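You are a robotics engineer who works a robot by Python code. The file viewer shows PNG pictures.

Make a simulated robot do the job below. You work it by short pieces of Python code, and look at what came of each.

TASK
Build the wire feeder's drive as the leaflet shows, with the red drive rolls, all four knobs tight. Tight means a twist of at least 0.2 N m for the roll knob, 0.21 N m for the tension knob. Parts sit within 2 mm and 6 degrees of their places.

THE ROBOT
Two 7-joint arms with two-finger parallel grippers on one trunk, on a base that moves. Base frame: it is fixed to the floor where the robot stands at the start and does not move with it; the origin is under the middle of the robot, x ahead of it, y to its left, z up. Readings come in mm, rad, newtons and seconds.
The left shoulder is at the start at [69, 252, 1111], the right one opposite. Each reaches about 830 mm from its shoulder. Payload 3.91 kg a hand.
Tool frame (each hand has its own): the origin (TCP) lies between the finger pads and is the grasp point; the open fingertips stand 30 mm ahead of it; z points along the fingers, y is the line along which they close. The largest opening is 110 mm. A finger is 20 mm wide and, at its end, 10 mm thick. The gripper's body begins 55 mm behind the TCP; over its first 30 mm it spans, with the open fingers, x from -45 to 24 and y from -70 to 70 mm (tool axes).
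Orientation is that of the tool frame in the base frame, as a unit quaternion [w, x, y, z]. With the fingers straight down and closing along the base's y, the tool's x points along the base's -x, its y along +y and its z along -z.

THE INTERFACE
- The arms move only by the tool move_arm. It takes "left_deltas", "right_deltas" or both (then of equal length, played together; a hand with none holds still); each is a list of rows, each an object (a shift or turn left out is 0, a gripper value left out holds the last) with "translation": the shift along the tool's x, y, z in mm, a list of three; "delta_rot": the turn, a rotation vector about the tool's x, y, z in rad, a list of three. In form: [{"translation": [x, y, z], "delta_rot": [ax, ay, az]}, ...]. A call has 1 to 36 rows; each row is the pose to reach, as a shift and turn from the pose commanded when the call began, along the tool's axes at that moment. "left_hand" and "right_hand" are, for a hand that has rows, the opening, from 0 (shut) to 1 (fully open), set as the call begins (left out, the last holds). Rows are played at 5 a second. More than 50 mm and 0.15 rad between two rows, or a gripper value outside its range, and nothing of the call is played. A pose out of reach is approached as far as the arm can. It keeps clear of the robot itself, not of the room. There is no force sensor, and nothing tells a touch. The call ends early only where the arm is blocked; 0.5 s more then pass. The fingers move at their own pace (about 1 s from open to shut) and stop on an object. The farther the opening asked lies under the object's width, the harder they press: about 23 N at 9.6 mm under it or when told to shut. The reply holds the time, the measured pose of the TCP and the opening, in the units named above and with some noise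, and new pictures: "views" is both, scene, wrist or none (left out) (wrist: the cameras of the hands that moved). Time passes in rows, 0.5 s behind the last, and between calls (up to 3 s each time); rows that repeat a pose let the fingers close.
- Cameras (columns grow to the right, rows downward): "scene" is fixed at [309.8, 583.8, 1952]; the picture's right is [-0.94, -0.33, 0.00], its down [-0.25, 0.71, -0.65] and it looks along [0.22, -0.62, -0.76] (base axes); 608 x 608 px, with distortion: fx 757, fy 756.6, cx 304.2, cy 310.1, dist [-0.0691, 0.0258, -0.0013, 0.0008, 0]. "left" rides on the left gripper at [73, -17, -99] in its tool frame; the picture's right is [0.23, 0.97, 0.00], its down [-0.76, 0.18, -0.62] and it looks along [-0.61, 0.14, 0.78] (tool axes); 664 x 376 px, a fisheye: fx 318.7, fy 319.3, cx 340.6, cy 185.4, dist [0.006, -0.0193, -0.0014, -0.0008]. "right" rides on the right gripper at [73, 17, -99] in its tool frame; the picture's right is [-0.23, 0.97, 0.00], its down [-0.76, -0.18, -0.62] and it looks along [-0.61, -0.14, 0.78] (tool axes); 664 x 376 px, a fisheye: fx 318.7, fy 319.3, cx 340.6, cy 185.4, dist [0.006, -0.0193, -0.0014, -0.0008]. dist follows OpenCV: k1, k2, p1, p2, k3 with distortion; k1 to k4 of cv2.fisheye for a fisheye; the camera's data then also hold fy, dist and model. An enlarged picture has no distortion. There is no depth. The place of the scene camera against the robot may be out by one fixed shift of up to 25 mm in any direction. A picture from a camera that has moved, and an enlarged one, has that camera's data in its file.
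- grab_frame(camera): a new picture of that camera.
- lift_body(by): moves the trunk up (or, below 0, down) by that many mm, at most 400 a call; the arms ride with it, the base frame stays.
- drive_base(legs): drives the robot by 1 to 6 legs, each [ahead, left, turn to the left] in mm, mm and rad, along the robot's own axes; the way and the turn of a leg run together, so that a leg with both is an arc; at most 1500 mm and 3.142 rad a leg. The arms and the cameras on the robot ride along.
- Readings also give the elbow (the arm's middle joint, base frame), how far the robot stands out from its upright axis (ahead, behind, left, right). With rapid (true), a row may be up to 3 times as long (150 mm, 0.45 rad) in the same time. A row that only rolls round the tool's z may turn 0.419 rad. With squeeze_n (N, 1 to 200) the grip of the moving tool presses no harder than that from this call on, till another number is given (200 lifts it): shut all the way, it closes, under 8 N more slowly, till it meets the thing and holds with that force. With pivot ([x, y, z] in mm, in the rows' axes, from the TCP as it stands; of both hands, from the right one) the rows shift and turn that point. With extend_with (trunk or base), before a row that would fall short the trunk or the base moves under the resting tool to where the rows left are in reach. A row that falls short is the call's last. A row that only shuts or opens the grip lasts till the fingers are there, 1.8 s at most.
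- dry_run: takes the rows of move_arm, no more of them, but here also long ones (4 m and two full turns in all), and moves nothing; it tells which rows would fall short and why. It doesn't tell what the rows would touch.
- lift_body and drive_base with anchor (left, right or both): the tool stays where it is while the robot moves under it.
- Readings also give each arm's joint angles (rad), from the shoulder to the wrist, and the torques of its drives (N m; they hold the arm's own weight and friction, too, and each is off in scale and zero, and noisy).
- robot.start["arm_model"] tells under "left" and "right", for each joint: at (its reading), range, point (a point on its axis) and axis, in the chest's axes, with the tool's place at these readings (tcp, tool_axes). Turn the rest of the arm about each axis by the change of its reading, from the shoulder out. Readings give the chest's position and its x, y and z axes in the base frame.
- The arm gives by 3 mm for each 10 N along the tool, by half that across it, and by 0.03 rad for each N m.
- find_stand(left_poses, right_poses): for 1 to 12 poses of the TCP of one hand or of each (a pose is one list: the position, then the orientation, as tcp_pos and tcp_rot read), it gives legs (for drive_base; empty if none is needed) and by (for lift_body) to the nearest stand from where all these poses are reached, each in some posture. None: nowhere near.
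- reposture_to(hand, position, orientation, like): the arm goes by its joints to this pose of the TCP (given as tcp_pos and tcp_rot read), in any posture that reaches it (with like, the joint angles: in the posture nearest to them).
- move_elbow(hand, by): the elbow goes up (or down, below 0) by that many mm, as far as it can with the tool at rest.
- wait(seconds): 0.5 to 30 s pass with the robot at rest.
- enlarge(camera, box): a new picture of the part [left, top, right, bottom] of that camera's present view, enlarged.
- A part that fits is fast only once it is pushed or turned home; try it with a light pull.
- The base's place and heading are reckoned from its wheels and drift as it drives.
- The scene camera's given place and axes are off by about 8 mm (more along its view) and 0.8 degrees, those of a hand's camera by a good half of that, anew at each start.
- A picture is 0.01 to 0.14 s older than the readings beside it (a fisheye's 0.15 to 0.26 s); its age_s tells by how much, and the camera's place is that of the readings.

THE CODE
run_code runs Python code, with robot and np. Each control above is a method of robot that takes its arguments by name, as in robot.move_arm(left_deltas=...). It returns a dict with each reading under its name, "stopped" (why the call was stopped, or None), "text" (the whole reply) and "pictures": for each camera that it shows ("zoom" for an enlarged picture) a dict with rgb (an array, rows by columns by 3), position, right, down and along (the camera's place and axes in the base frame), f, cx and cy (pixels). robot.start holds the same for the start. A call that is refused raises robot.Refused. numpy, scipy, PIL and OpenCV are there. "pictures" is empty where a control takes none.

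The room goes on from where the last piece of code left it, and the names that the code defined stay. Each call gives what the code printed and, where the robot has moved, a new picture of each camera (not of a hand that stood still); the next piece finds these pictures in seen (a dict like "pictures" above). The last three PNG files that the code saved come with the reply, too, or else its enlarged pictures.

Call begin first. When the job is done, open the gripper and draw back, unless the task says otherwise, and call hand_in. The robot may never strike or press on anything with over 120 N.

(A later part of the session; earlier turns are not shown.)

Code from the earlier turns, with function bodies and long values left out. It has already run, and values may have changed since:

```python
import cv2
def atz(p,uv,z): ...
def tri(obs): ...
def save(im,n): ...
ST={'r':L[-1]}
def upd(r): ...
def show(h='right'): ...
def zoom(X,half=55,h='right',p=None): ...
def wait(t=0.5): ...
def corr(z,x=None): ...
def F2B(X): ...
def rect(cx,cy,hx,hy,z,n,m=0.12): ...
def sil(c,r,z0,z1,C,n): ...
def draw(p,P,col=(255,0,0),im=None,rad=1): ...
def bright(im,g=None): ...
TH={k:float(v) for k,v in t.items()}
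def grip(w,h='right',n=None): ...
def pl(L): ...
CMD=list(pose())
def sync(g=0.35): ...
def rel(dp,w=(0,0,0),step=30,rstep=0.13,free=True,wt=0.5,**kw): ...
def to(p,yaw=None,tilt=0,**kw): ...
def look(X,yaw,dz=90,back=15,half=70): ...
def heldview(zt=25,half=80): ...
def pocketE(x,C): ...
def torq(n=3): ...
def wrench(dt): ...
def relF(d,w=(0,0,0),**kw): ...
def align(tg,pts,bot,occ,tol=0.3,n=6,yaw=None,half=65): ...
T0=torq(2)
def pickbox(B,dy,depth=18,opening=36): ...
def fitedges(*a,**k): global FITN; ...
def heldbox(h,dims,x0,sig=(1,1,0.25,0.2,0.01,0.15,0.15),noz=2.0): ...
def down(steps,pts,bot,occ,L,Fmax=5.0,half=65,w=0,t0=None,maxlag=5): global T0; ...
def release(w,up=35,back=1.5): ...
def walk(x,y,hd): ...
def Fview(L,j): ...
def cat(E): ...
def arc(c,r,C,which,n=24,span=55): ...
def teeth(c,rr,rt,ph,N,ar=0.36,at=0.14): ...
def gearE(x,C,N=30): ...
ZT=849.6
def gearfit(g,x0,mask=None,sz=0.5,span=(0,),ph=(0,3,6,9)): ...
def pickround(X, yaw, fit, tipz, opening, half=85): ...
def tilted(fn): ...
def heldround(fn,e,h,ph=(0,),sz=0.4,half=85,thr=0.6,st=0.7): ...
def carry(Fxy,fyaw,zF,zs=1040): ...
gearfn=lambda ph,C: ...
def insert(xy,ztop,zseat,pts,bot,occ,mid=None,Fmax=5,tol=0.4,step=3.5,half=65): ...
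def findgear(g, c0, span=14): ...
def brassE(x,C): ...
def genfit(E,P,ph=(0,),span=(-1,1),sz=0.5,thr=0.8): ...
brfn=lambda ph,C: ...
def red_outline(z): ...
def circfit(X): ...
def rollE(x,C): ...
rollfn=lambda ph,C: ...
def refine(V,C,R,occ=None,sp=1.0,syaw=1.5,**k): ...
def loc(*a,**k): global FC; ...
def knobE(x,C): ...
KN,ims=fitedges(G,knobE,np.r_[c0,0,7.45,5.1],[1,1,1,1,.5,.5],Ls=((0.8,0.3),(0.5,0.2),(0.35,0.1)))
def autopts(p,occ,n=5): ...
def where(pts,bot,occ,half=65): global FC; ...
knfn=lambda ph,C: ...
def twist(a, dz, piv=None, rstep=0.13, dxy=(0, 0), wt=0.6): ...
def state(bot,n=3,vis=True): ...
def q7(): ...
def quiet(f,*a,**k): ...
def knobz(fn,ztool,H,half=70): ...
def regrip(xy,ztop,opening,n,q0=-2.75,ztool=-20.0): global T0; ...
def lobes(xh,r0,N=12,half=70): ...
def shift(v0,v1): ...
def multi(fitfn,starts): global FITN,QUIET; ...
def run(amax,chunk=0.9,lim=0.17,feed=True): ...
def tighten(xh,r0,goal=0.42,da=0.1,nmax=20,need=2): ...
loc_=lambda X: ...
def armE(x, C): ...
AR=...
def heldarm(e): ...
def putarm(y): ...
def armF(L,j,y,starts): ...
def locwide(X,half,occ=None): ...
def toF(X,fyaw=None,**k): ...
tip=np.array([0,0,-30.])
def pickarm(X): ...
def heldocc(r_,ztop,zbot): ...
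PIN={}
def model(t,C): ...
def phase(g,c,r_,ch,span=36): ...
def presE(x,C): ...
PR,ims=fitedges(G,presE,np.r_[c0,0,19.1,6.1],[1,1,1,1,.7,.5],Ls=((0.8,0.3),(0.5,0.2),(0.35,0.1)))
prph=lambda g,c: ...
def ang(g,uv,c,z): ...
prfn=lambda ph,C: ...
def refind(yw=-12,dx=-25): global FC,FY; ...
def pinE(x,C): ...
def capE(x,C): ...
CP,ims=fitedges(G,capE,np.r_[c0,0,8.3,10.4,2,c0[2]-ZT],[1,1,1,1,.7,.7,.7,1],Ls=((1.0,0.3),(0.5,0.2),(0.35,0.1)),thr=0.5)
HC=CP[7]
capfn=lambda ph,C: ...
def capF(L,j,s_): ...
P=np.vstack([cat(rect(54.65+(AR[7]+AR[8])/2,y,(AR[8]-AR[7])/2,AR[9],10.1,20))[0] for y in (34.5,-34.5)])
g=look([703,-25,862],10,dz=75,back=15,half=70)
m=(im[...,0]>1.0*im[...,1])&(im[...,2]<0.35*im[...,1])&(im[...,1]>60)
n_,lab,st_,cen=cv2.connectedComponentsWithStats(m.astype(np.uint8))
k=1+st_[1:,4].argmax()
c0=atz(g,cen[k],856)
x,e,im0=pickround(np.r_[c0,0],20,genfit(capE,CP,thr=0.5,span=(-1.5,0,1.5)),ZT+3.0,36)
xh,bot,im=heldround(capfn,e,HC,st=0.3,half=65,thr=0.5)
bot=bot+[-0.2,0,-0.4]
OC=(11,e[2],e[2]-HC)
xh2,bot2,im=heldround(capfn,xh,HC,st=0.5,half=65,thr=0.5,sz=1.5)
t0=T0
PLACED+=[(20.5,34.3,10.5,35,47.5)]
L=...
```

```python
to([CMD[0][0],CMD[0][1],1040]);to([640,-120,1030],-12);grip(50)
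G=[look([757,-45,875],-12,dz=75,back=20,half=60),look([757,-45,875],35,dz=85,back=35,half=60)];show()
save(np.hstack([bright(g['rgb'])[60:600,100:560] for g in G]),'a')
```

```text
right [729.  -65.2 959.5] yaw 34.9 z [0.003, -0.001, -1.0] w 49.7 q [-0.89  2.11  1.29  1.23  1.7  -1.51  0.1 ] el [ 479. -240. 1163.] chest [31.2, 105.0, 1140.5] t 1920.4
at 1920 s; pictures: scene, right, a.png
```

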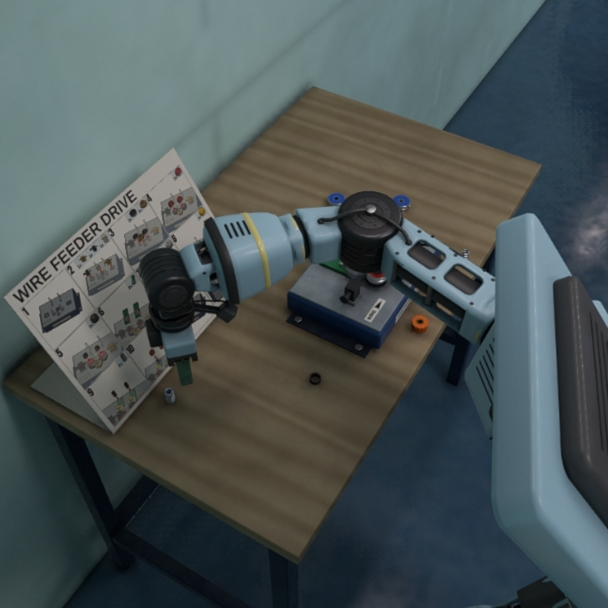

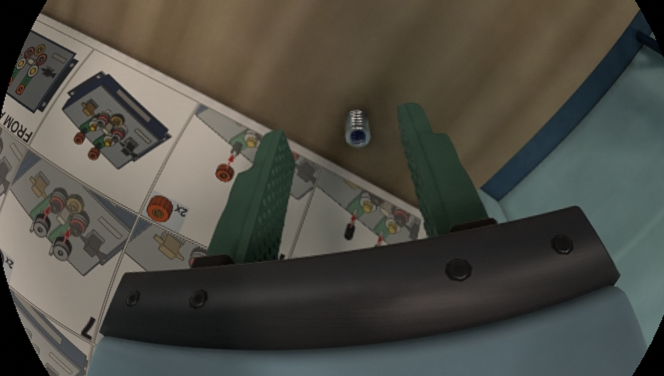

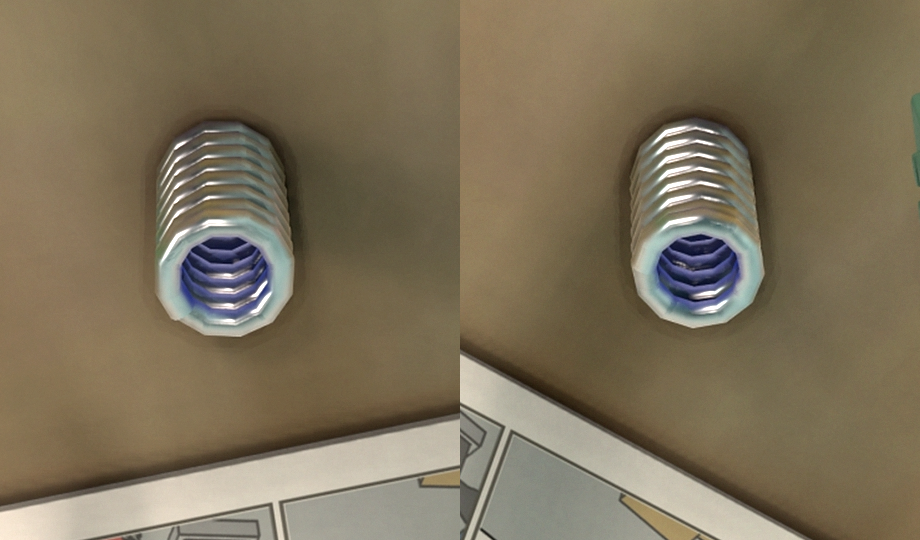

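```python
c0,er=tri([(G[0],(326,337)),(G[1],(339,333))]);print(c0,er)
def sprE(x,C):
    c=np.array(x[:3])
    return cat([arc(c,x[4],C,'far',30,95),arc(c-[0,0,x[5]],x[4],C,'near',24,70),arc(c,x[6],C,'near',16,70)]+sil(c[:2],x[4],c[2]-x[5],c[2],C,12))
SP,ims=multi(lambda d_:fitedges(G,sprE,np.r_[atz(G[0],(326,337),c0[2]+d_),0,7.2,c0[2]+d_-ZT-1.2,4.7],[1,1,1,1,.5,1,.5],Ls=((1.0,0.3),(0.6,0.2),(0.45,0.15)),thr=0.5),(-1,0,1));print(SP,'bottom',SP[2]-SP[5]-1.2)
save(np.hstack([i[140:440,200:460] for i in ims]),'a')
```

```text
[755.22 -44.4  874.94] [0.15, 0.15]
best inliers 153
[755.22 -44.4  874.74   0.     7.74  22.89   5.03] bottom 850.6536225331212
at 1920 s; pictures: a.png
```

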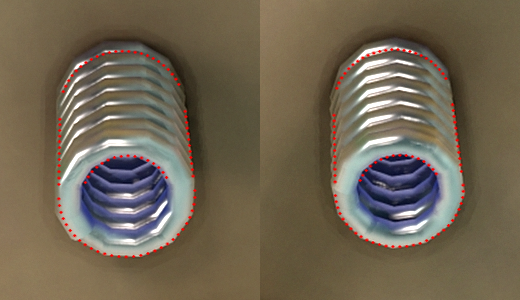

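```python
fn=lambda x,C:sprE(np.r_[x[:5],x[2]-ZT-0.8+x[6],x[5]],C)
xs,ims=multi(lambda d_:fitedges(G,fn,np.r_[atz(G[0],(326,337),876+d_),0,7.7,5.0,0],[1,1,1,1,.3,.3,.5],Ls=((0.5,0.2),(0.4,0.15)),thr=0.5),(-0.5,0,0.5,1));print(xs)
SP=np.r_[xs[:5],xs[2]-ZT-0.8+xs[6],xs[5]];HS=SP[5]+0.8
sprfit=genfit(sprE,SP,thr=0.5,span=(-1,0,1))
x,e,im0=pickround(SP[:4],-12,sprfit,ZT+9,32);show()
assert np.hypot(e[0],e[1])<2.5
print(grip(0,n=14))
sprfn=lambda ph,C:sprE(np.r_[0,0,0,ph,SP[4:]],C)
to(CMD[0]+[0,0,20],step=6);to(CMD[0]+[-60,0,70],step=15)
STR=(TH['stx'],-TH['sy']);STL=(TH['stx'],TH['sy'])
carry(STR,90,TH['hst']+HS-e[2]+12,zs=1050)
xh,bot,im=heldround(sprfn,e,HS,st=1.0,half=65,thr=0.5)
OC=(8,e[2],e[2]-HS)
L=where(None,bot,OC);pl(L);print(L['b'],HS)
save(np.hstack([ims[0][100:500,180:480],im0[100:500,180:480],im[50:450,130:530]]),'a')
```

```text
best inliers 129
[754.73 -44.2  876.17   0.     7.64   4.96  -0.03]
best inliers 68
hover [754.97 -44.67 875.67   0.  ]
best inliers 59
at grasp [756.11 -45.37 875.53  -0.  ] in upright tool [ -0.09   0.5  -14.84] tcp z 890.370455278904
right [756.  -44.5 889.5] yaw -12.4 z [-0.002, 0.004, -1.0] w 31.6 q [-0.92  2.27  1.06  1.03  1.87 -1.3   0.83] el [ 494. -192. 1151.] chest [32.9, 105.9, 1136.8] t 1928.1
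15.5
right [ 567.9 -472.6 1010.6] yaw 78.0 z [0.003, 0.003, -1.0] w 15.4 q [-0.65  1.27  1.56  1.31  1.33 -1.93 -1.44] el [ 281. -420. 1101.] chest [32.2, 104.8, 1140.3] t 1942.5
best inliers 34
held [ -0.53   0.18 -15.13   0.    -0.38   1.53] bottom [ -1.24   0.   -41.66]
loc tcpF [ 82.46 -35.67 107.46] n 150 / 171 med 0.062 sd [0.13 0.17 0.17] FC [ 495.28 -420.08  904.04] FY -11.78
[ 82.55 -34.31  65.81] 26.541901160431994
at 1942 s; pictures: scene, right, a.png
```

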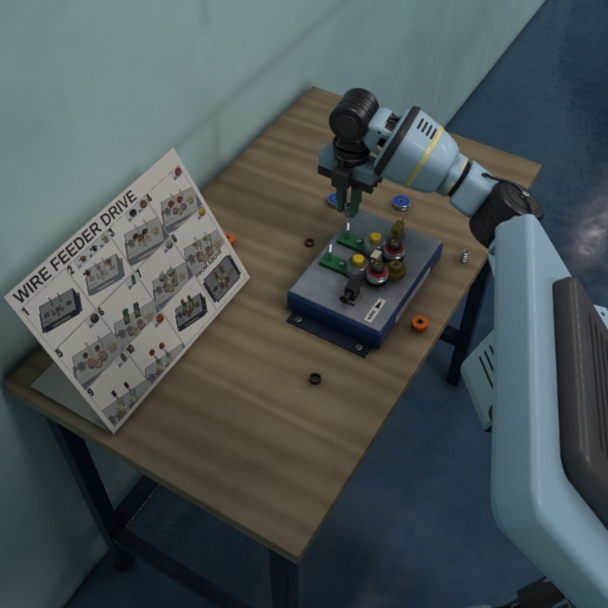

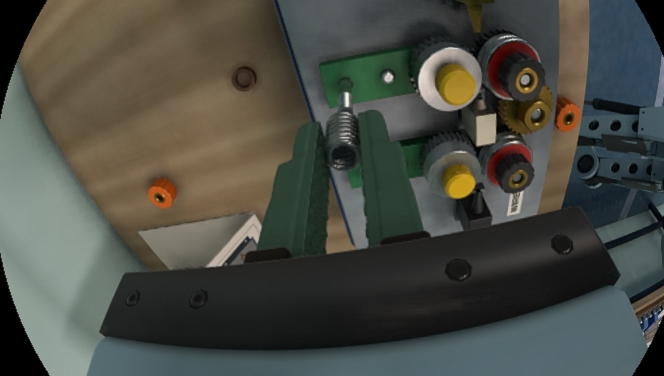

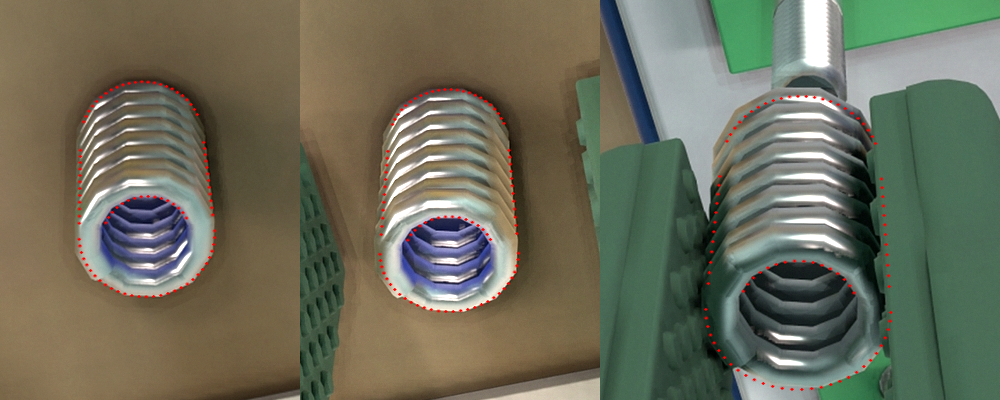

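```python
bot=np.array([-0.4,0,-41.3])
L=insert(STR,TH['hst'],10.3,None,bot,OC,step=5,tol=0.5,Fmax=3.5)
i1=bright(heldview(25,90)['rgb'])
assert abs(L['b'][2]-10.3)<1.6
release(26,up=50,back=1.5);PLACED+=[(STR[0],STR[1],7.7,10,37)]
to([CMD[0][0],CMD[0][1],1040]);to([400,-530,1020],-30);grip(50);show()
g=look([335,-552,875],-40,dz=75,back=15,half=70);show()
save(np.hstack([i1[60:560,100:560],bright(g['rgb'])[60:560,100:560]]),'a')
```

```text
align [ 82.54 -35.15  66.16] n 150 med 0.059 sd [0.13 0.17 0.17] yaw 89.76
 align [ 80.63 -35.08  56.09] n 101 med 0.055 sd [0.13 0.18 0.16] yaw 89.76
 align [ 81.55 -34.46  56.05] n 100 med 0.057 sd [0.14 0.17 0.18] yaw 89.77
 down [ 81.56 -34.54  54.99] lag 0.9 F [ 0.01 -0.1   0.13] t7 0.03 n 96 w 15.4
 down [ 81.55 -34.54  53.87] lag 1.3 F [ 0.04  0.   -0.32] t7 0.03 n 96 w 15.4
 down [ 81.59 -34.56  52.22] lag 1.2 F [-0.01 -0.05 -0.45] t7 0.01 n 99 w 15.4
 down [ 81.6  -34.83  46.55] lag 0.4 F [ 0.05 -0.07  0.02] t7 0.03 n 89 w 15.4
 down [ 82.   -33.76  41.59] lag 0.4 F [ 0.12 -0.01 -0.32] t7 0.01 n 81 w 15.4
 down [ 82.39 -34.45  36.31] lag -0.0 F [ 0.   -0.04 -0.45] t7 0.02 n 63 w 15.4
 down [ 81.51 -34.84  30.99] lag -0.4 F [-0.01  0.21 -0.48] t7 0.03 n 84 w 15.4
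 down [ 81.64 -34.78  27.23] lag 0.7 F [-0.01  0.11 -0.56] t7 0.01 n 74 w 15.4
 down [ 81.36 -33.98  22.94] lag 1.3 F [ 0.04  0.02 -0.55] t7 0.02 n 78 w 15.4
 down [ 81.71 -34.59  17.32] lag 0.6 F [ 0.01 -0.03 -0.58] t7 0.04 n 74 w 15.4
 down [ 81.4  -33.71  11.8 ] lag 0.0 F [ 0.09  0.17 -1.06] t7 0.01 n 64 w 15.4
 down [ 81.48 -33.75  10.93] lag 0.6 F [-0.    0.17 -0.75] t7 0.01 n 47 w 15.4
 down [ 81.8  -34.16   8.93] lag 0.1 F [ 0.04  0.05 -1.04] t7 0.03 n 46 w 15.4
 down [ 82.42 -33.41   8.55] lag 0.7 F [-0.42 -0.05  1.88] t7 0.01 n 45 w 15.4
 down [ 81.76 -33.95   8.98] lag 2.2 F [1.12 0.28 2.21] t7 0.02 n 39 w 15.3
 down [ 81.13 -34.1    8.44] lag 2.6 F [ 0.46 -0.7   4.34] t7 0.01 n 36 w 14.7
Traceback (most recent call last):
  File "code103", line 5, in <module>
    assert abs(L['b'][2]-10.3)<1.6
           ^^^^^^^^^^^^^^^^^^^^^^^
AssertionError
at 1988 s; pictures: scene, right, 5698_zoom.png, 5699_zoom.png, 5703_zoom.png
```

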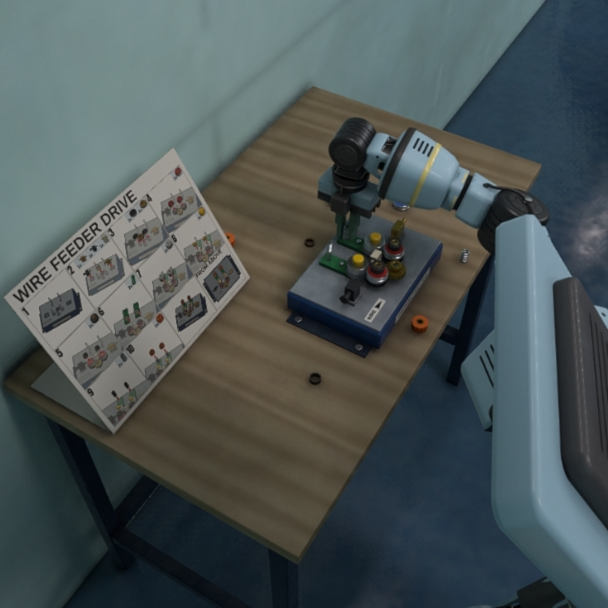

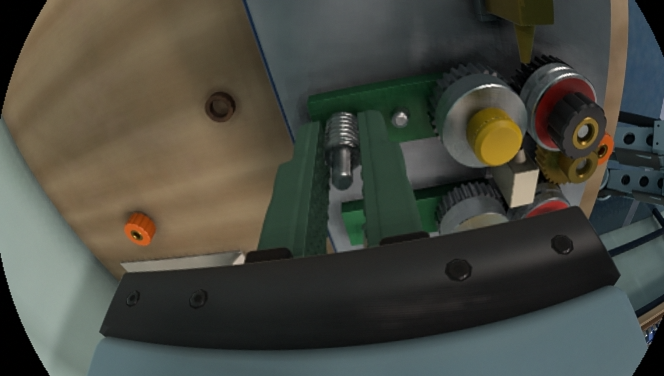

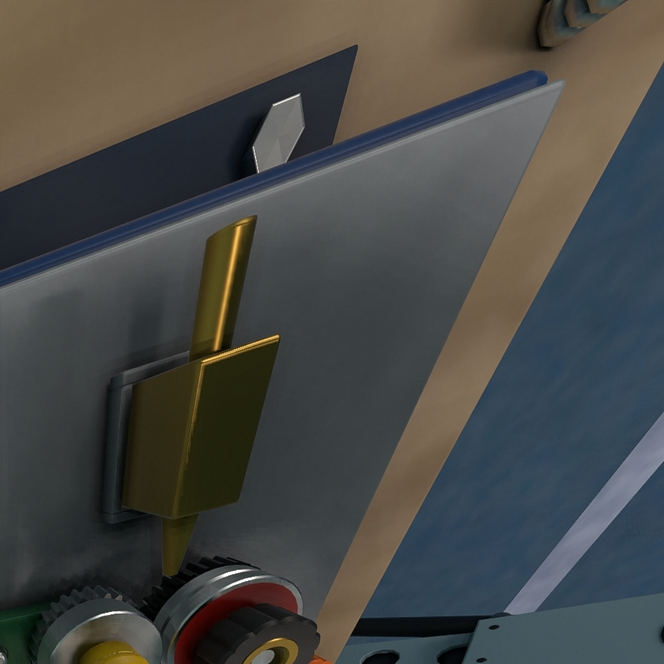

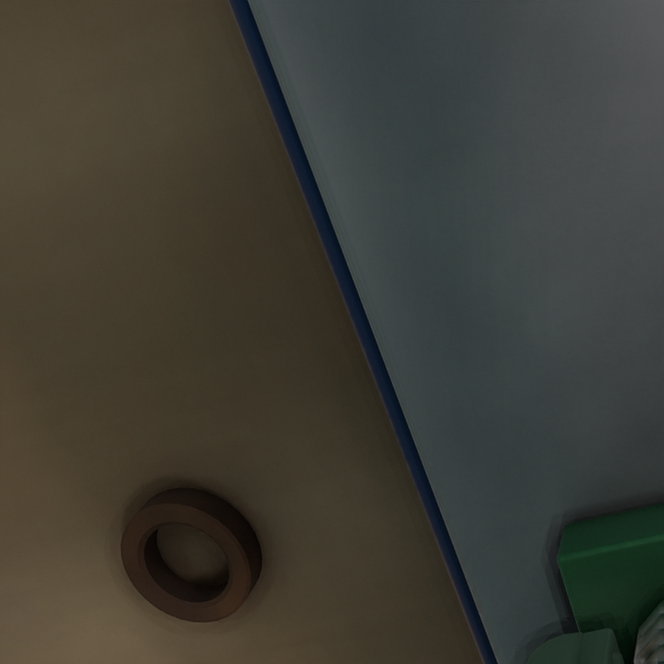

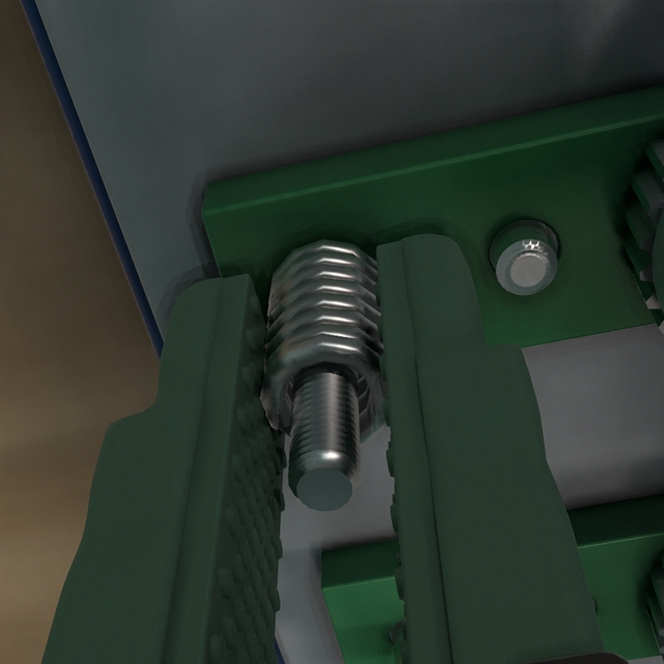

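```python
grip(24,n=200);rel([0,0,52],step=6);PLACED+=[(STR[0],STR[1],7.7,10,36)]
to([CMD[0][0],CMD[0][1],1040]);to([400,-530,1020],-30);grip(50);show()
g=look([335,-552,875],-40,dz=75,back=15,half=70);show()
save(bright(g['rgb'])[60:560,100:560],'a')
```

```text
right [ 400.2 -530.1 1020.6] yaw -29.8 z [-0.001, -0.004, -1.0] w 49.9 q [-0.8   0.84  1.81  1.6   1.37 -2.03  0.27] el [ 138. -429. 1081.] chest [32.2, 104.8, 1140.3] t 1997.9
right [ 323.1 -542.3  949.1] yaw -39.8 z [-0.005, 0.004, -1.0] w 49.9 q [-0.72  0.58  1.69  1.72  1.3  -1.93  0.31] el [  65. -406. 1039.] chest [32.1, 104.8, 1140.3] t 1999.6
at 2000 s; pictures: scene, right, a.png
```

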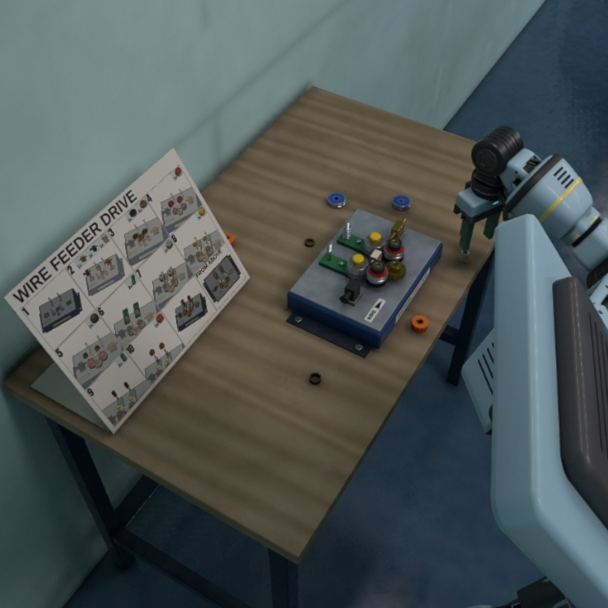

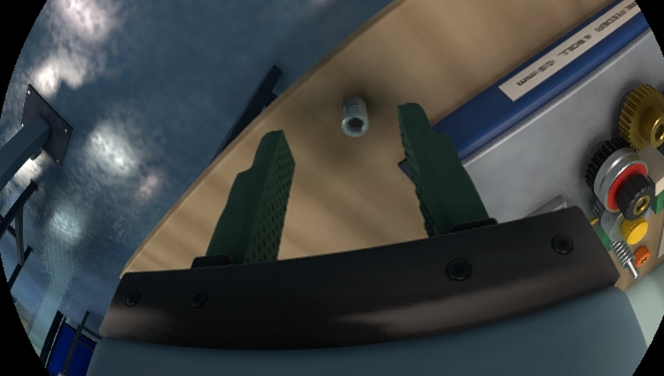

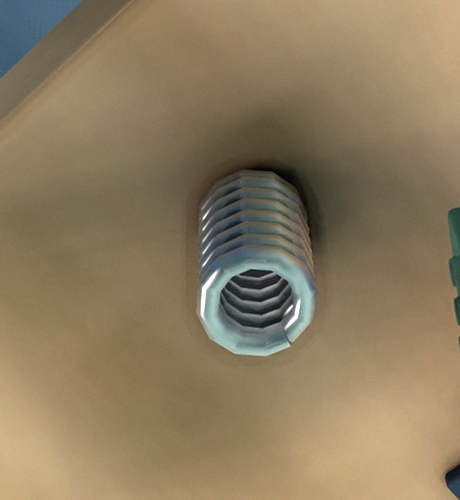

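```python
upd(robot.move_elbow(hand='right',by=60));wait(0.6);sync(1)
c0=atz(g,(357,362),875.3);print(c0)
x,e,im0=pickround(np.r_[c0,0],-20,sprfit,ZT+9,32);show()
assert np.hypot(e[0],e[1])<2.5
print(grip(0,n=14))
carry(STL,0,TH['hst']+HS-e[2]+12,zs=1040)
xh,bot,im=heldround(sprfn,e,HS,st=0.1,half=65,thr=0.5)
bot=np.array([(xh[0]+e[0])/2,0,xh[2]-25.2]);OC=(8,e[2],e[2]-HS)
L=where(None,bot,OC);pl(L);print(L['b'])
assert L['n']>60 and np.hypot(*(L['b'][:2]-STL))<3.5
L=insert(STL,TH['hst'],10.3,None,bot,OC,step=7,tol=0.5,Fmax=3.0)
i1=bright(heldview(25,90)['rgb'])
save(np.hstack([im[60:560,130:530],i1[60:560,100:560]]),'a')
```

```text
[ 338.67 -550.86  875.3 ]
best inliers 59
hover [ 339.36 -551.15  875.56   -0.  ]
best inliers 68
at grasp [ 338.48 -550.68  876.34   -0.  ] in upright tool [  0.98  -0.57 -13.  ] tcp z 889.345908910756
right [ 339.2 -552.2  888.5] yaw -20.1 z [0.001, -0.004, -1.0] w 31.9 q [-0.79  0.59  1.5   1.65  1.32 -1.68 -0.03] el [  64. -410. 1051.] chest [32.1, 104.8, 1140.5] t 2008.0
15.8
right [ 580.7 -403.3 1009.1] yaw -11.7 z [0.0, 0.002, -1.0] w 15.8 q [-0.93  1.29  1.69  1.49  1.5  -1.84  0.36] el [ 281. -419. 1122.] chest [30.3, 106.3, 1137.1] t 2018.1
best inliers 39
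held [  1.24  -0.15 -12.86  -0.    -0.02  -0.03] bottom [  1.25  -0.16 -39.4 ]
loc tcpF [ 80.37  33.26 106.02] n 123 / 153 med 0.047 sd [0.22 0.22 0.38] FC [ 495.39 -419.85  903.64] FY -11.82
[79.28 33.35 67.96]
 align [79.28 33.35 67.96] n 122 med 0.046 sd [0.22 0.21 0.37] yaw 0.04
 align [82.06 35.84 56.05] n 122 med 0.043 sd [0.2  0.21 0.33] yaw 0.04
 align [81.73 34.55 57.17] n 122 med 0.034 sd [0.18 0.19 0.29] yaw 0.05
 down [81.81 34.51 54.31] lag -0.9 F [-0.1  -0.13 -0.25] t7 -0.01 n 113 w 15.8
 down [82.18 33.9  52.59] lag -1.1 F [-1.19  1.03 -0.12] t7 -0.03 n 114 w 15.8
 down [82.95 34.56 52.08] lag -0.1 F [-0.15  0.11 -0.06] t7 -0.01 n 69 w 15.8
 down [82.04 34.11 45.3 ] lag -0.1 F [-0.06  0.04 -0.35] t7 -0.01 n 101 w 15.8
 down [82.11 34.32 38.92] lag 0.2 F [-0.1   0.12 -0.35] t7 -0.01 n 100 w 15.8
 down [81.86 34.13 31.76] lag -0.2 F [-1.24  0.46 -0.48] t7 -0.01 n 94 w 15.8
 down [82.01 35.48 25.56] lag 0.3 F [-0.28 -0.08 -0.1 ] t7 -0.01 n 60 w 15.6
 down [82.76 34.13 18.21] lag -0.3 F [-1.39  0.13 -0.29] t7 0.00 n 83 w 15.6
 down [81.91 35.47 12.83] lag 1.0 F [-0.26 -0.47  2.27] t7 0.01 n 74 w 15.6
 down [81.89 35.52 12.83] lag 2.5 F [-0.2  -0.97  4.65] t7 -0.01 n 83 w 15.6
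at 2052 s; pictures: scene, right, a.png
```

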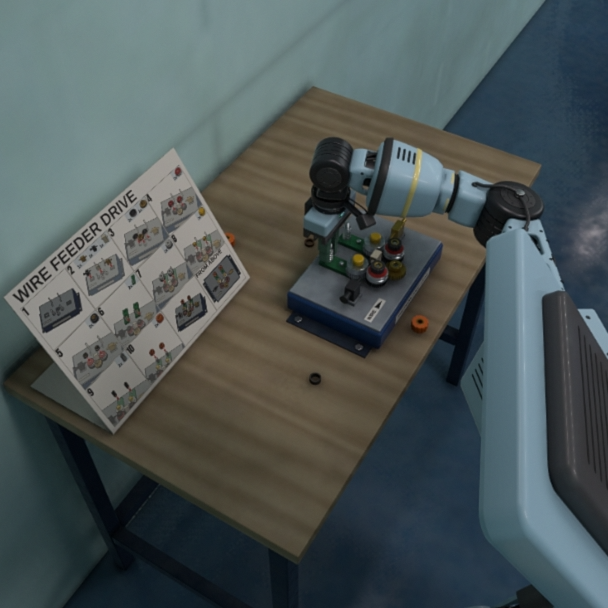

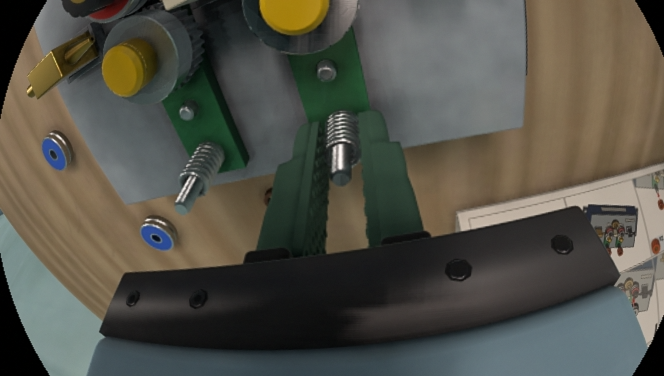

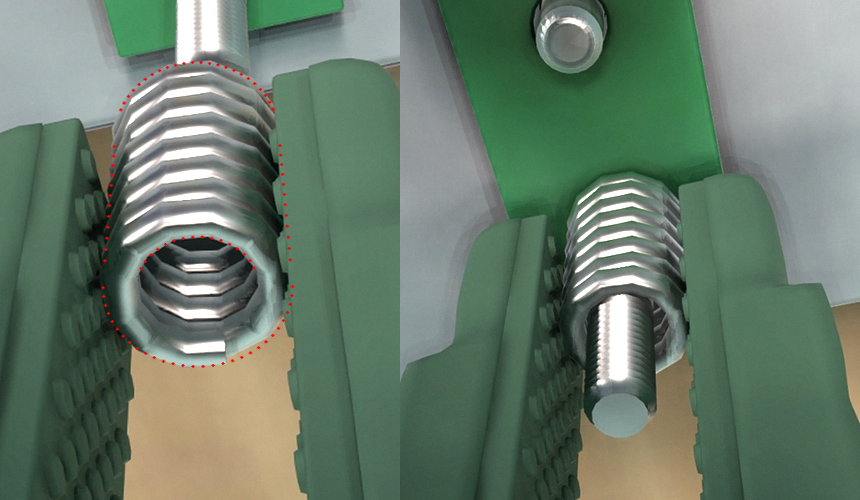

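```python
wait(0.5); show()
assert ST['r']['right_gripper_width']<17
relF([0,0,1.5],step=1,free=False);grip(24,n=200);rel([0,0,52],step=6);PLACED+=[(STL[0],STL[1],7.7,10,36)]
grip(110)
toF([25,0,112],0);L=where(None,np.zeros(3),None);pl(L)
ims=[]
for S_ in (STL,STR):
    L['V'].append(zoom(F2B([S_[0],S_[1],28]),50,p=corr(L['V'][0])))
    q=Fview(L,-1);P=np.vstack([arc(np.array([S_[0],S_[1],11.3]),7.64,L['C'],'near',14,70)[0],arc(np.array([S_[0],S_[1],36.5]),7.64,L['C'],'all',24)[0]])
    ims.append(draw(q,P,im=bright(q['rgb']))[80:600,130:530])
save(np.hstack(ims),'a')
```

```text
right [ 583.9 -402.9  952.7] yaw -11.7 z [0.002, 0.002, -1.0] w 15.6 q [-0.87  1.26  1.53  1.51  1.5  -1.72  0.36] el [ 278. -420. 1102.] chest [33.1, 106.7, 1123.8] t 2052.4
loc tcpF [ 23.77  -0.11 112.56] n 118 / 184 med 0.068 sd [0.17 0.12 0.18] FC [ 495.43 -419.67  903.45] FY -11.80
at 2061 s; pictures: scene, right, a.png
```

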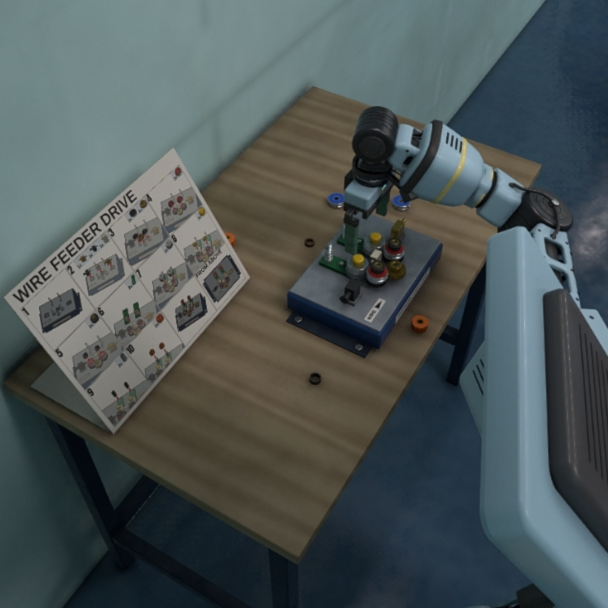

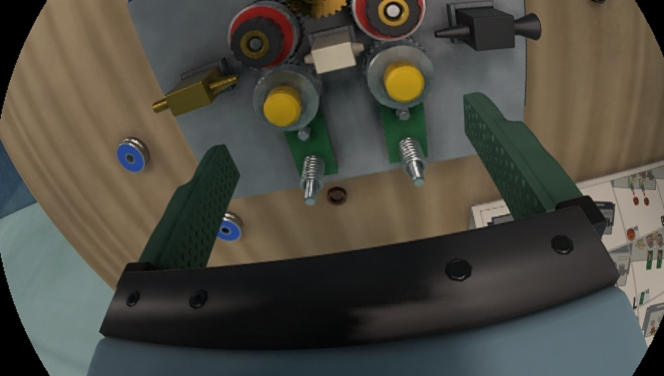

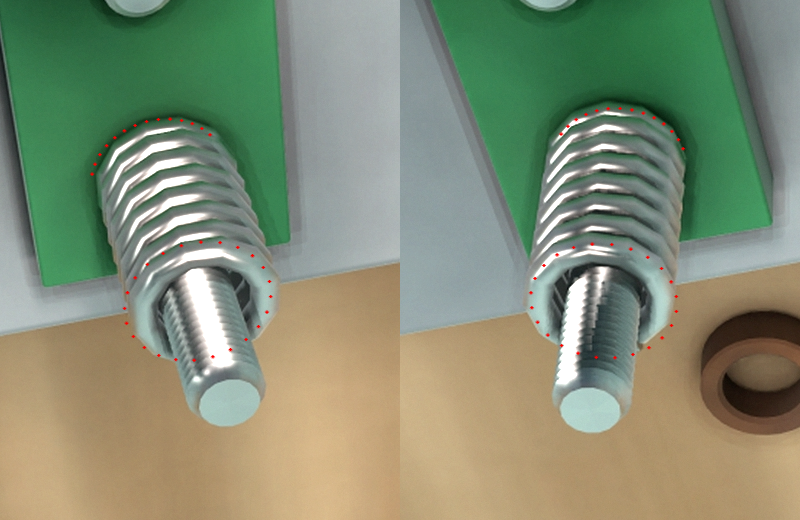

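```python
to([390,-350,1020],-12);grip(56)
G=[look([381,-345,868],-12,dz=85,back=12,half=60),look([381,-345,868],78,dz=90,back=12,half=60)];show()
save(np.hstack([bright(g['rgb'])[80:560,100:560] for g in G]),'a')
```

```text
right [ 378.  -357.2  959.2] yaw 78.1 z [0.002, 0.004, -1.0] w 56.2 q [-0.87  0.67  1.66  2.26  1.59 -1.83 -1.04] el [  90. -423. 1070.] chest [33.5, 108.3, 1124.4] t 2069.2
at 2069 s; pictures: scene, right, a.png
```

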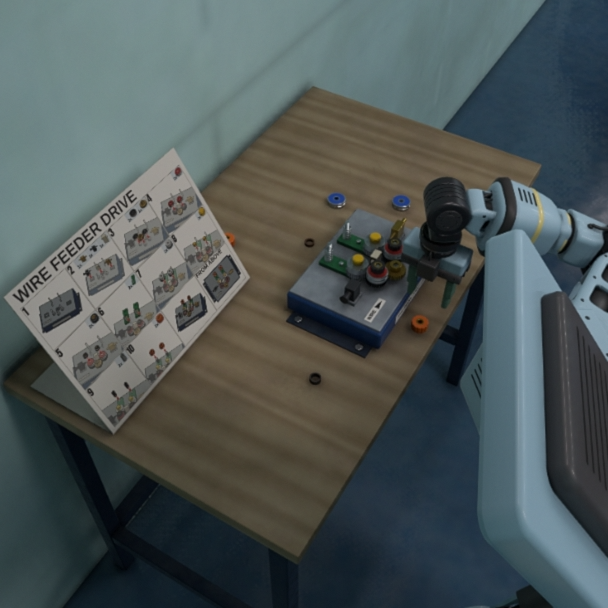

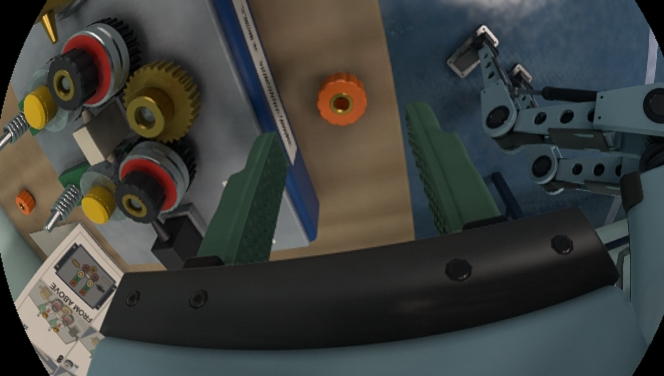

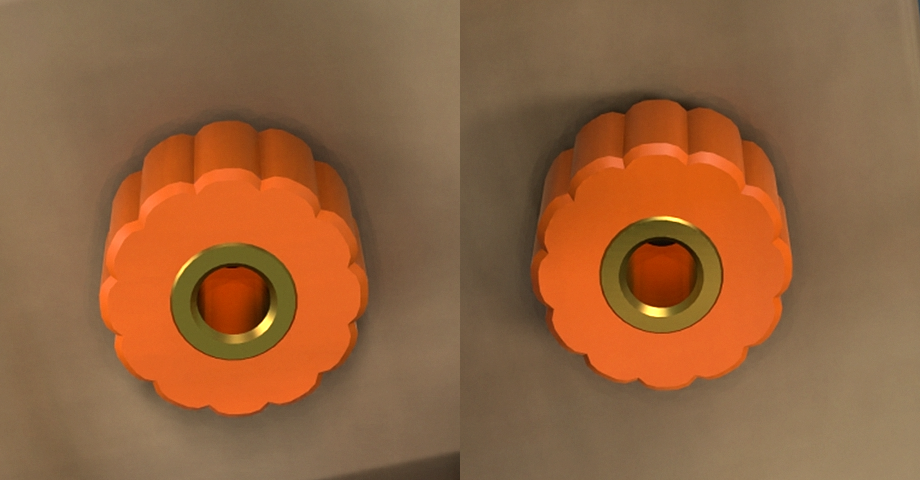

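```python
c0,er=tri([(G[0],(333,382)),(G[1],(301,356))]);print(c0,er)
OK_,ims=fitedges(G,knobE,np.r_[c0,0,KN[4],KN[5]],[1,1,1,1,.1,.1],Ls=((0.8,0.3),(0.5,0.2),(0.35,0.1)))
print('outer r',np.linalg.norm(atz(G[0],(199,380),OK_[2]-1)-atz(G[0],(468,372),OK_[2]-1))/2)
x,e,im0=pickround(OK_[:4],-12,genfit(knobE,OK_),ZT+3.5,46);show()
assert np.hypot(e[0],e[1])<2.5
HO=round(float((x[2]+OK_[2])/2-ZT),1);print('height',HO)
print(grip(0,n=200))
okfn=lambda ph,C:knobE(np.r_[0,0,0,ph,OK_[4:]],C)
carry(STL,90,TH['hst']+HO-e[2]+10,zs=1040)
xh,bot,im=heldround(okfn,e,HO,st=0.25,half=70)
OC=(16,e[2],e[2]-HO)
L=where(None,bot,OC);pl(L);print(L['b'])
assert FITN>50 and L['n']>60 and np.hypot(*(L['b'][:2]-STL))<3.5
L=align([STL[0],STL[1],TH['hst']+2.5],None,bot,OC,tol=0.35,n=5)
L=down([2,1.5,1.5,2,2,1.5,1.5,1.5,1.5,1.5,1,1,1,1,1,1],None,bot,OC,L,3.5)
z=heldview(22,85)
save(np.hstack([im[100:560,100:560],bright(z['rgb'])[100:560,100:560]]),'a')
```

```text
[ 384.27 -346.28  868.35] [0.18, 0.18]
fit [ 384.24 -346.3   868.8     0.      7.49    5.18] sd [0.33 0.29 0.64 1.   0.04 0.03] in 174/181 med 0.042 shift [-0.15 -0.15 -0.09  0.15  0.15  0.02]
outer r 15.90756200410032
best inliers 81
hover [ 383.73 -347.08  868.96    0.  ]
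best inliers 60
at grasp [ 383.36 -347.6   869.2     0.  ] in upright tool [ -0.1    0.73 -15.81] tcp z 885.0105207637316
right [ 383.4 -347.   885. ] yaw -12.2 z [-0.0, -0.002, -1.0] w 46.4 q [-0.83  0.66  1.38  2.28  1.4  -1.66  0.54] el [  84. -415. 1055.] chest [33.4, 108.3, 1124.8] t 2077.7
height 19.4
30.6
right [ 581.6 -401.4 1001.8] yaw 78.1 z [0.0, 0.0, -1.0] w 30.6 q [-0.96  1.29  1.72  1.5   1.52 -1.83 -1.21] el [ 288. -420. 1115.] chest [33.0, 107.2, 1126.3] t 2088.9
best inliers 73
held [  0.15  -0.04 -15.51   0.     0.02   0.06] bottom [  0.13  -0.03 -34.91]
loc tcpF [81.48 35.26 98.02] n 163 / 234 med 0.037 sd [0.14 0.16 0.18] FC [ 494.69 -419.17  904.07] FY -11.83
[81.43 35.19 63.11]
 align [81.44 35.18 63.12] n 165 med 0.037 sd [0.14 0.16 0.19] yaw 89.94
 align [81.89 34.31 56.57] n 171 med 0.039 sd [0.14 0.16 0.18] yaw 89.98
 align [80.92 34.23 56.69] n 152 med 0.046 sd [0.22 0.19 0.36] yaw 90.00
 align [81.82 34.87 56.27] n 159 med 0.035 sd [0.13 0.16 0.17] yaw 89.96
 down [81.81 34.76 54.54] lag 0.3 F [ 0.03  0.06 -0.32] t7 -0.01 n 165 w 30.6
 down [81.82 34.82 53.49] lag 0.7 F [-0.06  0.04  0.12] t7 0.00 n 157 w 30.6
 down [81.1  34.3  52.35] lag 1.1 F [ 0.48  0.15 -0.05] t7 -0.02 n 154 w 30.6
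 down [81.15 34.36 49.69] lag 0.4 F [-0.05  0.02 -0.07] t7 0.02 n 155 w 30.6
 down [81.04 34.93 47.97] lag 0.7 F [ 0.07  0.09 -0.31] t7 0.02 n 151 w 30.6
 down [81.18 34.89 46.22] lag 0.4 F [-0.06  0.1  -0.42] t7 -0.01 n 153 w 30.6
 down [81.72 35.04 44.46] lag 0.2 F [ 0.   -0.24 -0.27] t7 0.02 n 150 w 30.6
 down [81.65 34.78 43.16] lag 0.4 F [-0.34 -0.97 -0.64] t7 0.01 n 152 w 30.5
 down [81.63 34.8  43.06] lag 1.8 F [ 1.25 -3.22  4.65] t7 -0.03 n 166 w 30.5
at 2115 s; pictures: scene, right, a.png
```

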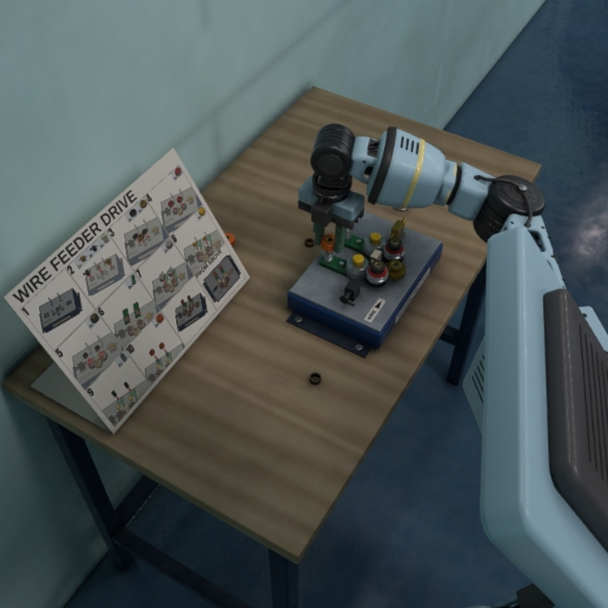

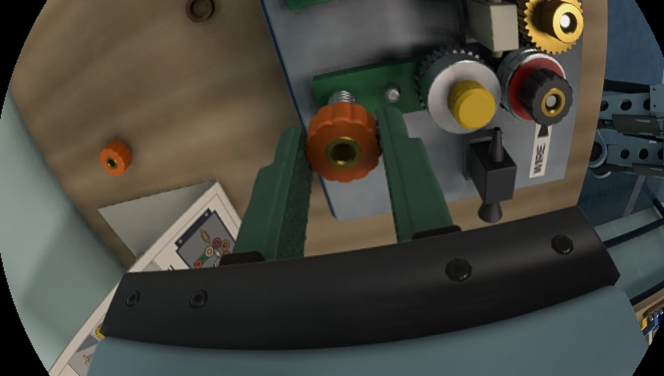

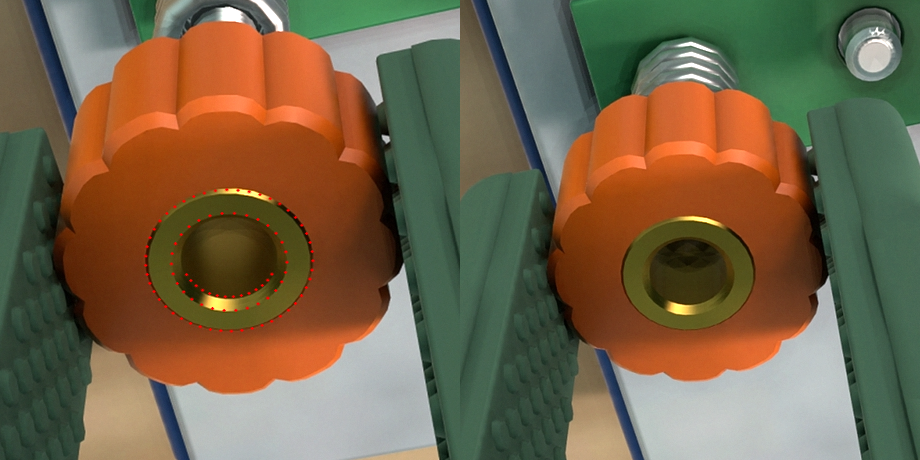

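```python
def screwdown(S_,zb,zseat,maxk=7):
    for k in range(maxk):
        near=zb<zseat+1.7
        print('grip',regrip(S_,zb+HO,40,200 if near else 15,ztool=-15.5))
        t7=run(5.6,chunk=0.35 if near else 0.93,lim=0.16);b,xh2,L,im=knobz(okfn,-15.5,HO);print('knob bottom',b,'in tool',xh2[:3],L['n'],'/',L['N'])
        zb=b[2] if abs(b[2]-(zb-0.7))<1.3 else zb-1.0
        if t7>0.16: break
    return zb,xh2,im,t7
rel([0,-0.4,0],step=1,free=False)
run(5.6,chunk=0.7)
rel([0,0,4.0],step=1,free=False);print('pull',wrench(torq(2)-T0));b,xh2,L,im=knobz(okfn,-15.5,HO);print('knob bottom',b);zb=b[2]
rel([0,0,-2.0],step=1,free=False)
assert zb<43.0
zb,xh2,im,t7=screwdown(STL,zb,37.6)
save(im[100:560,100:560],'a')
```

```text
q7:peak,rest/Fz -0.5:0.12,0.06/3 0.2:0.12,0.08/3 0.9:0.10,0.03/3 1.6:0.10,0.01/3 2.3:0.04,0.05/2 2.8:0.08,0.03/2 w 30.5
pull [-4.12 -1.61 -6.37]
knob bottom [80.23 31.96 41.18]
grip 30.8
  q7:peak,rest/Fz -1.8:0.07,0.04/0 -0.9:0.07,0.02/-1 0.0:0.05,0.04/-1 1.0:0.05,0.03/-2 1.9:0.04,0.01/-3 2.8:0.06,0.03/-1 w 30.7
knob bottom [80.25 33.69 39.28] in tool [ -0.95   0.15 -15.42] 110 / 159
grip 30.6
  q7:peak,rest/Fz -2.4:0.08,0.07/0 -2.0:0.05,0.01/-1 -1.7:0.08,0.02/-1 -1.3:0.05,0.03/-1 -1.0:0.08,0.04/-2 -0.6:0.09,0.02/-2 -0.3:0.10,0.05/-4 0.1:0.09,0.04/-4 0.4:0.06,0.05/-4 0.8:0.06,0.06/-5 1.1:0.08,0.04/-5 1.4:0.09,0.07/-5 1.8:0.08,0.02/-2 2.1:0.08,0.04/-3 2.5:0.06,0.03/-6 2.8:-0.02,-0.06/-9 w 30.6
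knob bottom [80.49 33.82 38.7 ] in tool [ -0.94   0.1  -14.09] 122 / 157
grip 30.4
  q7:peak,rest/Fz -2.4:0.08,0.05/1 -2.0:0.06,0.06/0 -1.7:0.11,0.03/0 -1.3:0.07,0.06/1 -1.0:0.08,0.11/-0 -0.6:0.06,0.00/0 -0.3:0.03,0.04/0 0.1:0.02,0.06/-1 0.4:0.08,0.04/-0 0.8:0.06,-0.03/-1 1.1:0.07,0.05/-1 1.5:0.09,0.00/-2 1.8:0.08,-0.03/-2 2.2:0.08,0.05/-1 2.5:0.08,0.05/-1 2.8:0.10,-0.01/-2 w 30.1
knob bottom [81.16 34.24 38.59] in tool [ -0.98  -0.04 -15.16] 113 / 154
grip 30.8
  q7:peak,rest/Fz -2.4:0.07,0.03/-0 -2.0:0.08,0.05/0 -1.7:0.09,0.04/-0 -1.3:0.09,0.01/-1 -1.0:0.08,0.08/-1 -0.6:0.08,0.04/-1 -0.3:0.06,0.01/-2 0.1:0.06,0.00/-3 0.4:0.08,-0.06/-1 0.8:0.10,-0.02/-2 1.1:0.13,0.05/1 1.5:0.21,0.13/-2 w 30.8
knob bottom [81.48 35.22 38.59] in tool [ -0.33  -0.11 -15.28] 181 / 214
at 2252 s; pictures: scene, right, a.png
```

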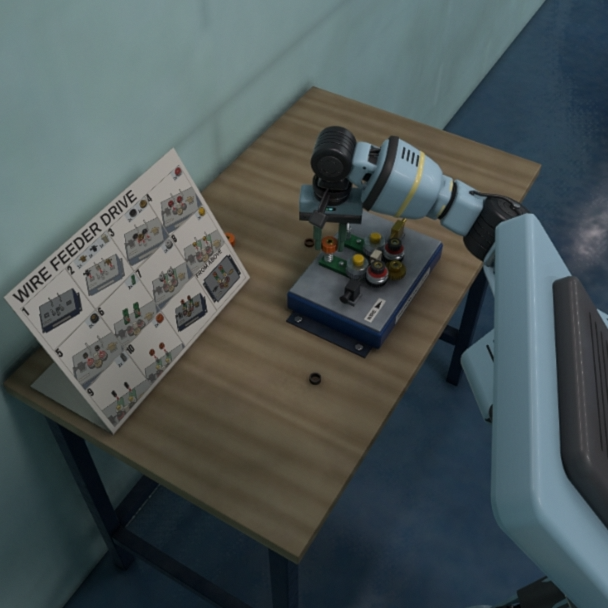

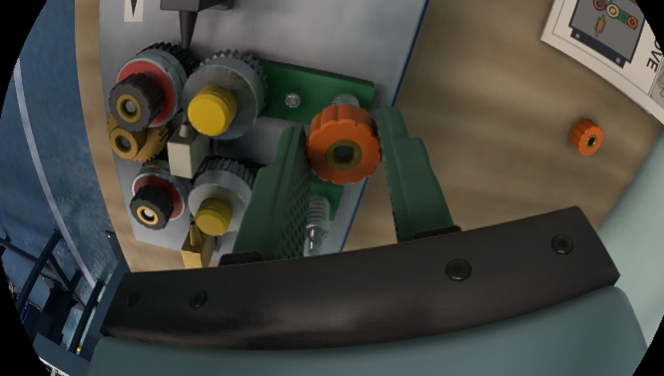

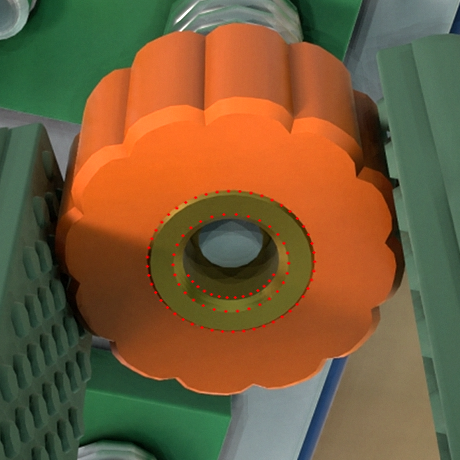

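```python
print('grip',regrip(STL,38.4+HO,40,200,q0=-1.2,ztool=-15.5))
b,xh2,L,im=knobz(okfn,-15.5,HO);print('knob bottom',b,L['n'],L['N'])
pk,hv=tighten(xh2,15.8,nmax=30)
b,xh2,L,im=knobz(okfn,-15.5,HO);print('knob bottom',b,L['n'],L['N'])
save(im[100:560,100:560],'a')
```

```text
grip 30.7
knob bottom [81.92 35.96 36.4 ] 152 206
 q7 -1.10 peak 0.22 after 0.16 slip 0.0 F [ 3.59  0.7  -0.13] w 30.7
 q7 -1.00 peak 0.20 after 0.14 slip 0.5 F [ 3.23  0.92 -0.08] w 30.7
 q7 -0.90 peak 0.24 after 0.16 slip 0.5 F [ 3.03  0.91 -0.35] w 30.7
 q7 -0.79 peak 0.27 after 0.18 slip 0.5 F [ 4.15 -1.78 -0.38] w 30.7
 q7 -0.70 peak 0.27 after 0.18 slip 0.5 F [ 4.28 -2.   -0.14] w 30.7
 q7 -0.60 peak 0.25 after 0.18 slip 0.0 F [ 4.03 -2.3   0.28] w 30.7
 q7 -0.50 peak 0.27 after 0.19 slip 0.0 F [ 3.65 -2.11 -0.26] w 30.7
 q7 -0.39 peak 0.23 after 0.15 slip 0.0 F [ 4.35 -1.79  0.72] w 30.7
 q7 -0.30 peak 0.33 after 0.20 slip 0.5 F [ 4.37 -1.61  0.14] w 30.7
 q7 -0.20 peak 0.31 after 0.21 slip 0.0 F [ 4.53 -1.07 -1.52] w 30.7
 q7 -0.10 peak 0.24 after 0.16 slip 0.5 F [ 3.82 -1.66  0.44] w 30.7
 q7 0.00 peak 0.36 after 0.25 slip 0.5 F [ 1.47 -1.98 -1.73] w 30.7
 q7 0.10 peak 0.38 after 0.27 slip 0.5 F [ 1.35 -2.03  0.52] w 30.8
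 q7 0.20 peak 0.43 after 0.22 slip 0.5 F [ 3.48 -2.09  0.34] w 30.8
 q7 0.30 peak 0.35 after 0.18 slip -8.5 F [ 0.93 -1.61 -2.39] w 31.2
 q7 0.40 peak 0.29 after 0.20 slip 4.5 F [-0.12 -2.91  0.03] w 31.1
 q7 0.51 peak 0.19 after 0.10 slip 6.0 F [-1.24 -3.98  0.07] w 30.5
 q7 0.60 peak 0.44 after 0.24 slip 4.0 F [ 0.57 -3.46 -0.06] w 30.0
knob bottom [81.39 34.82 38.63] 106 159
at 2279 s; pictures: scene, right, a.png
```

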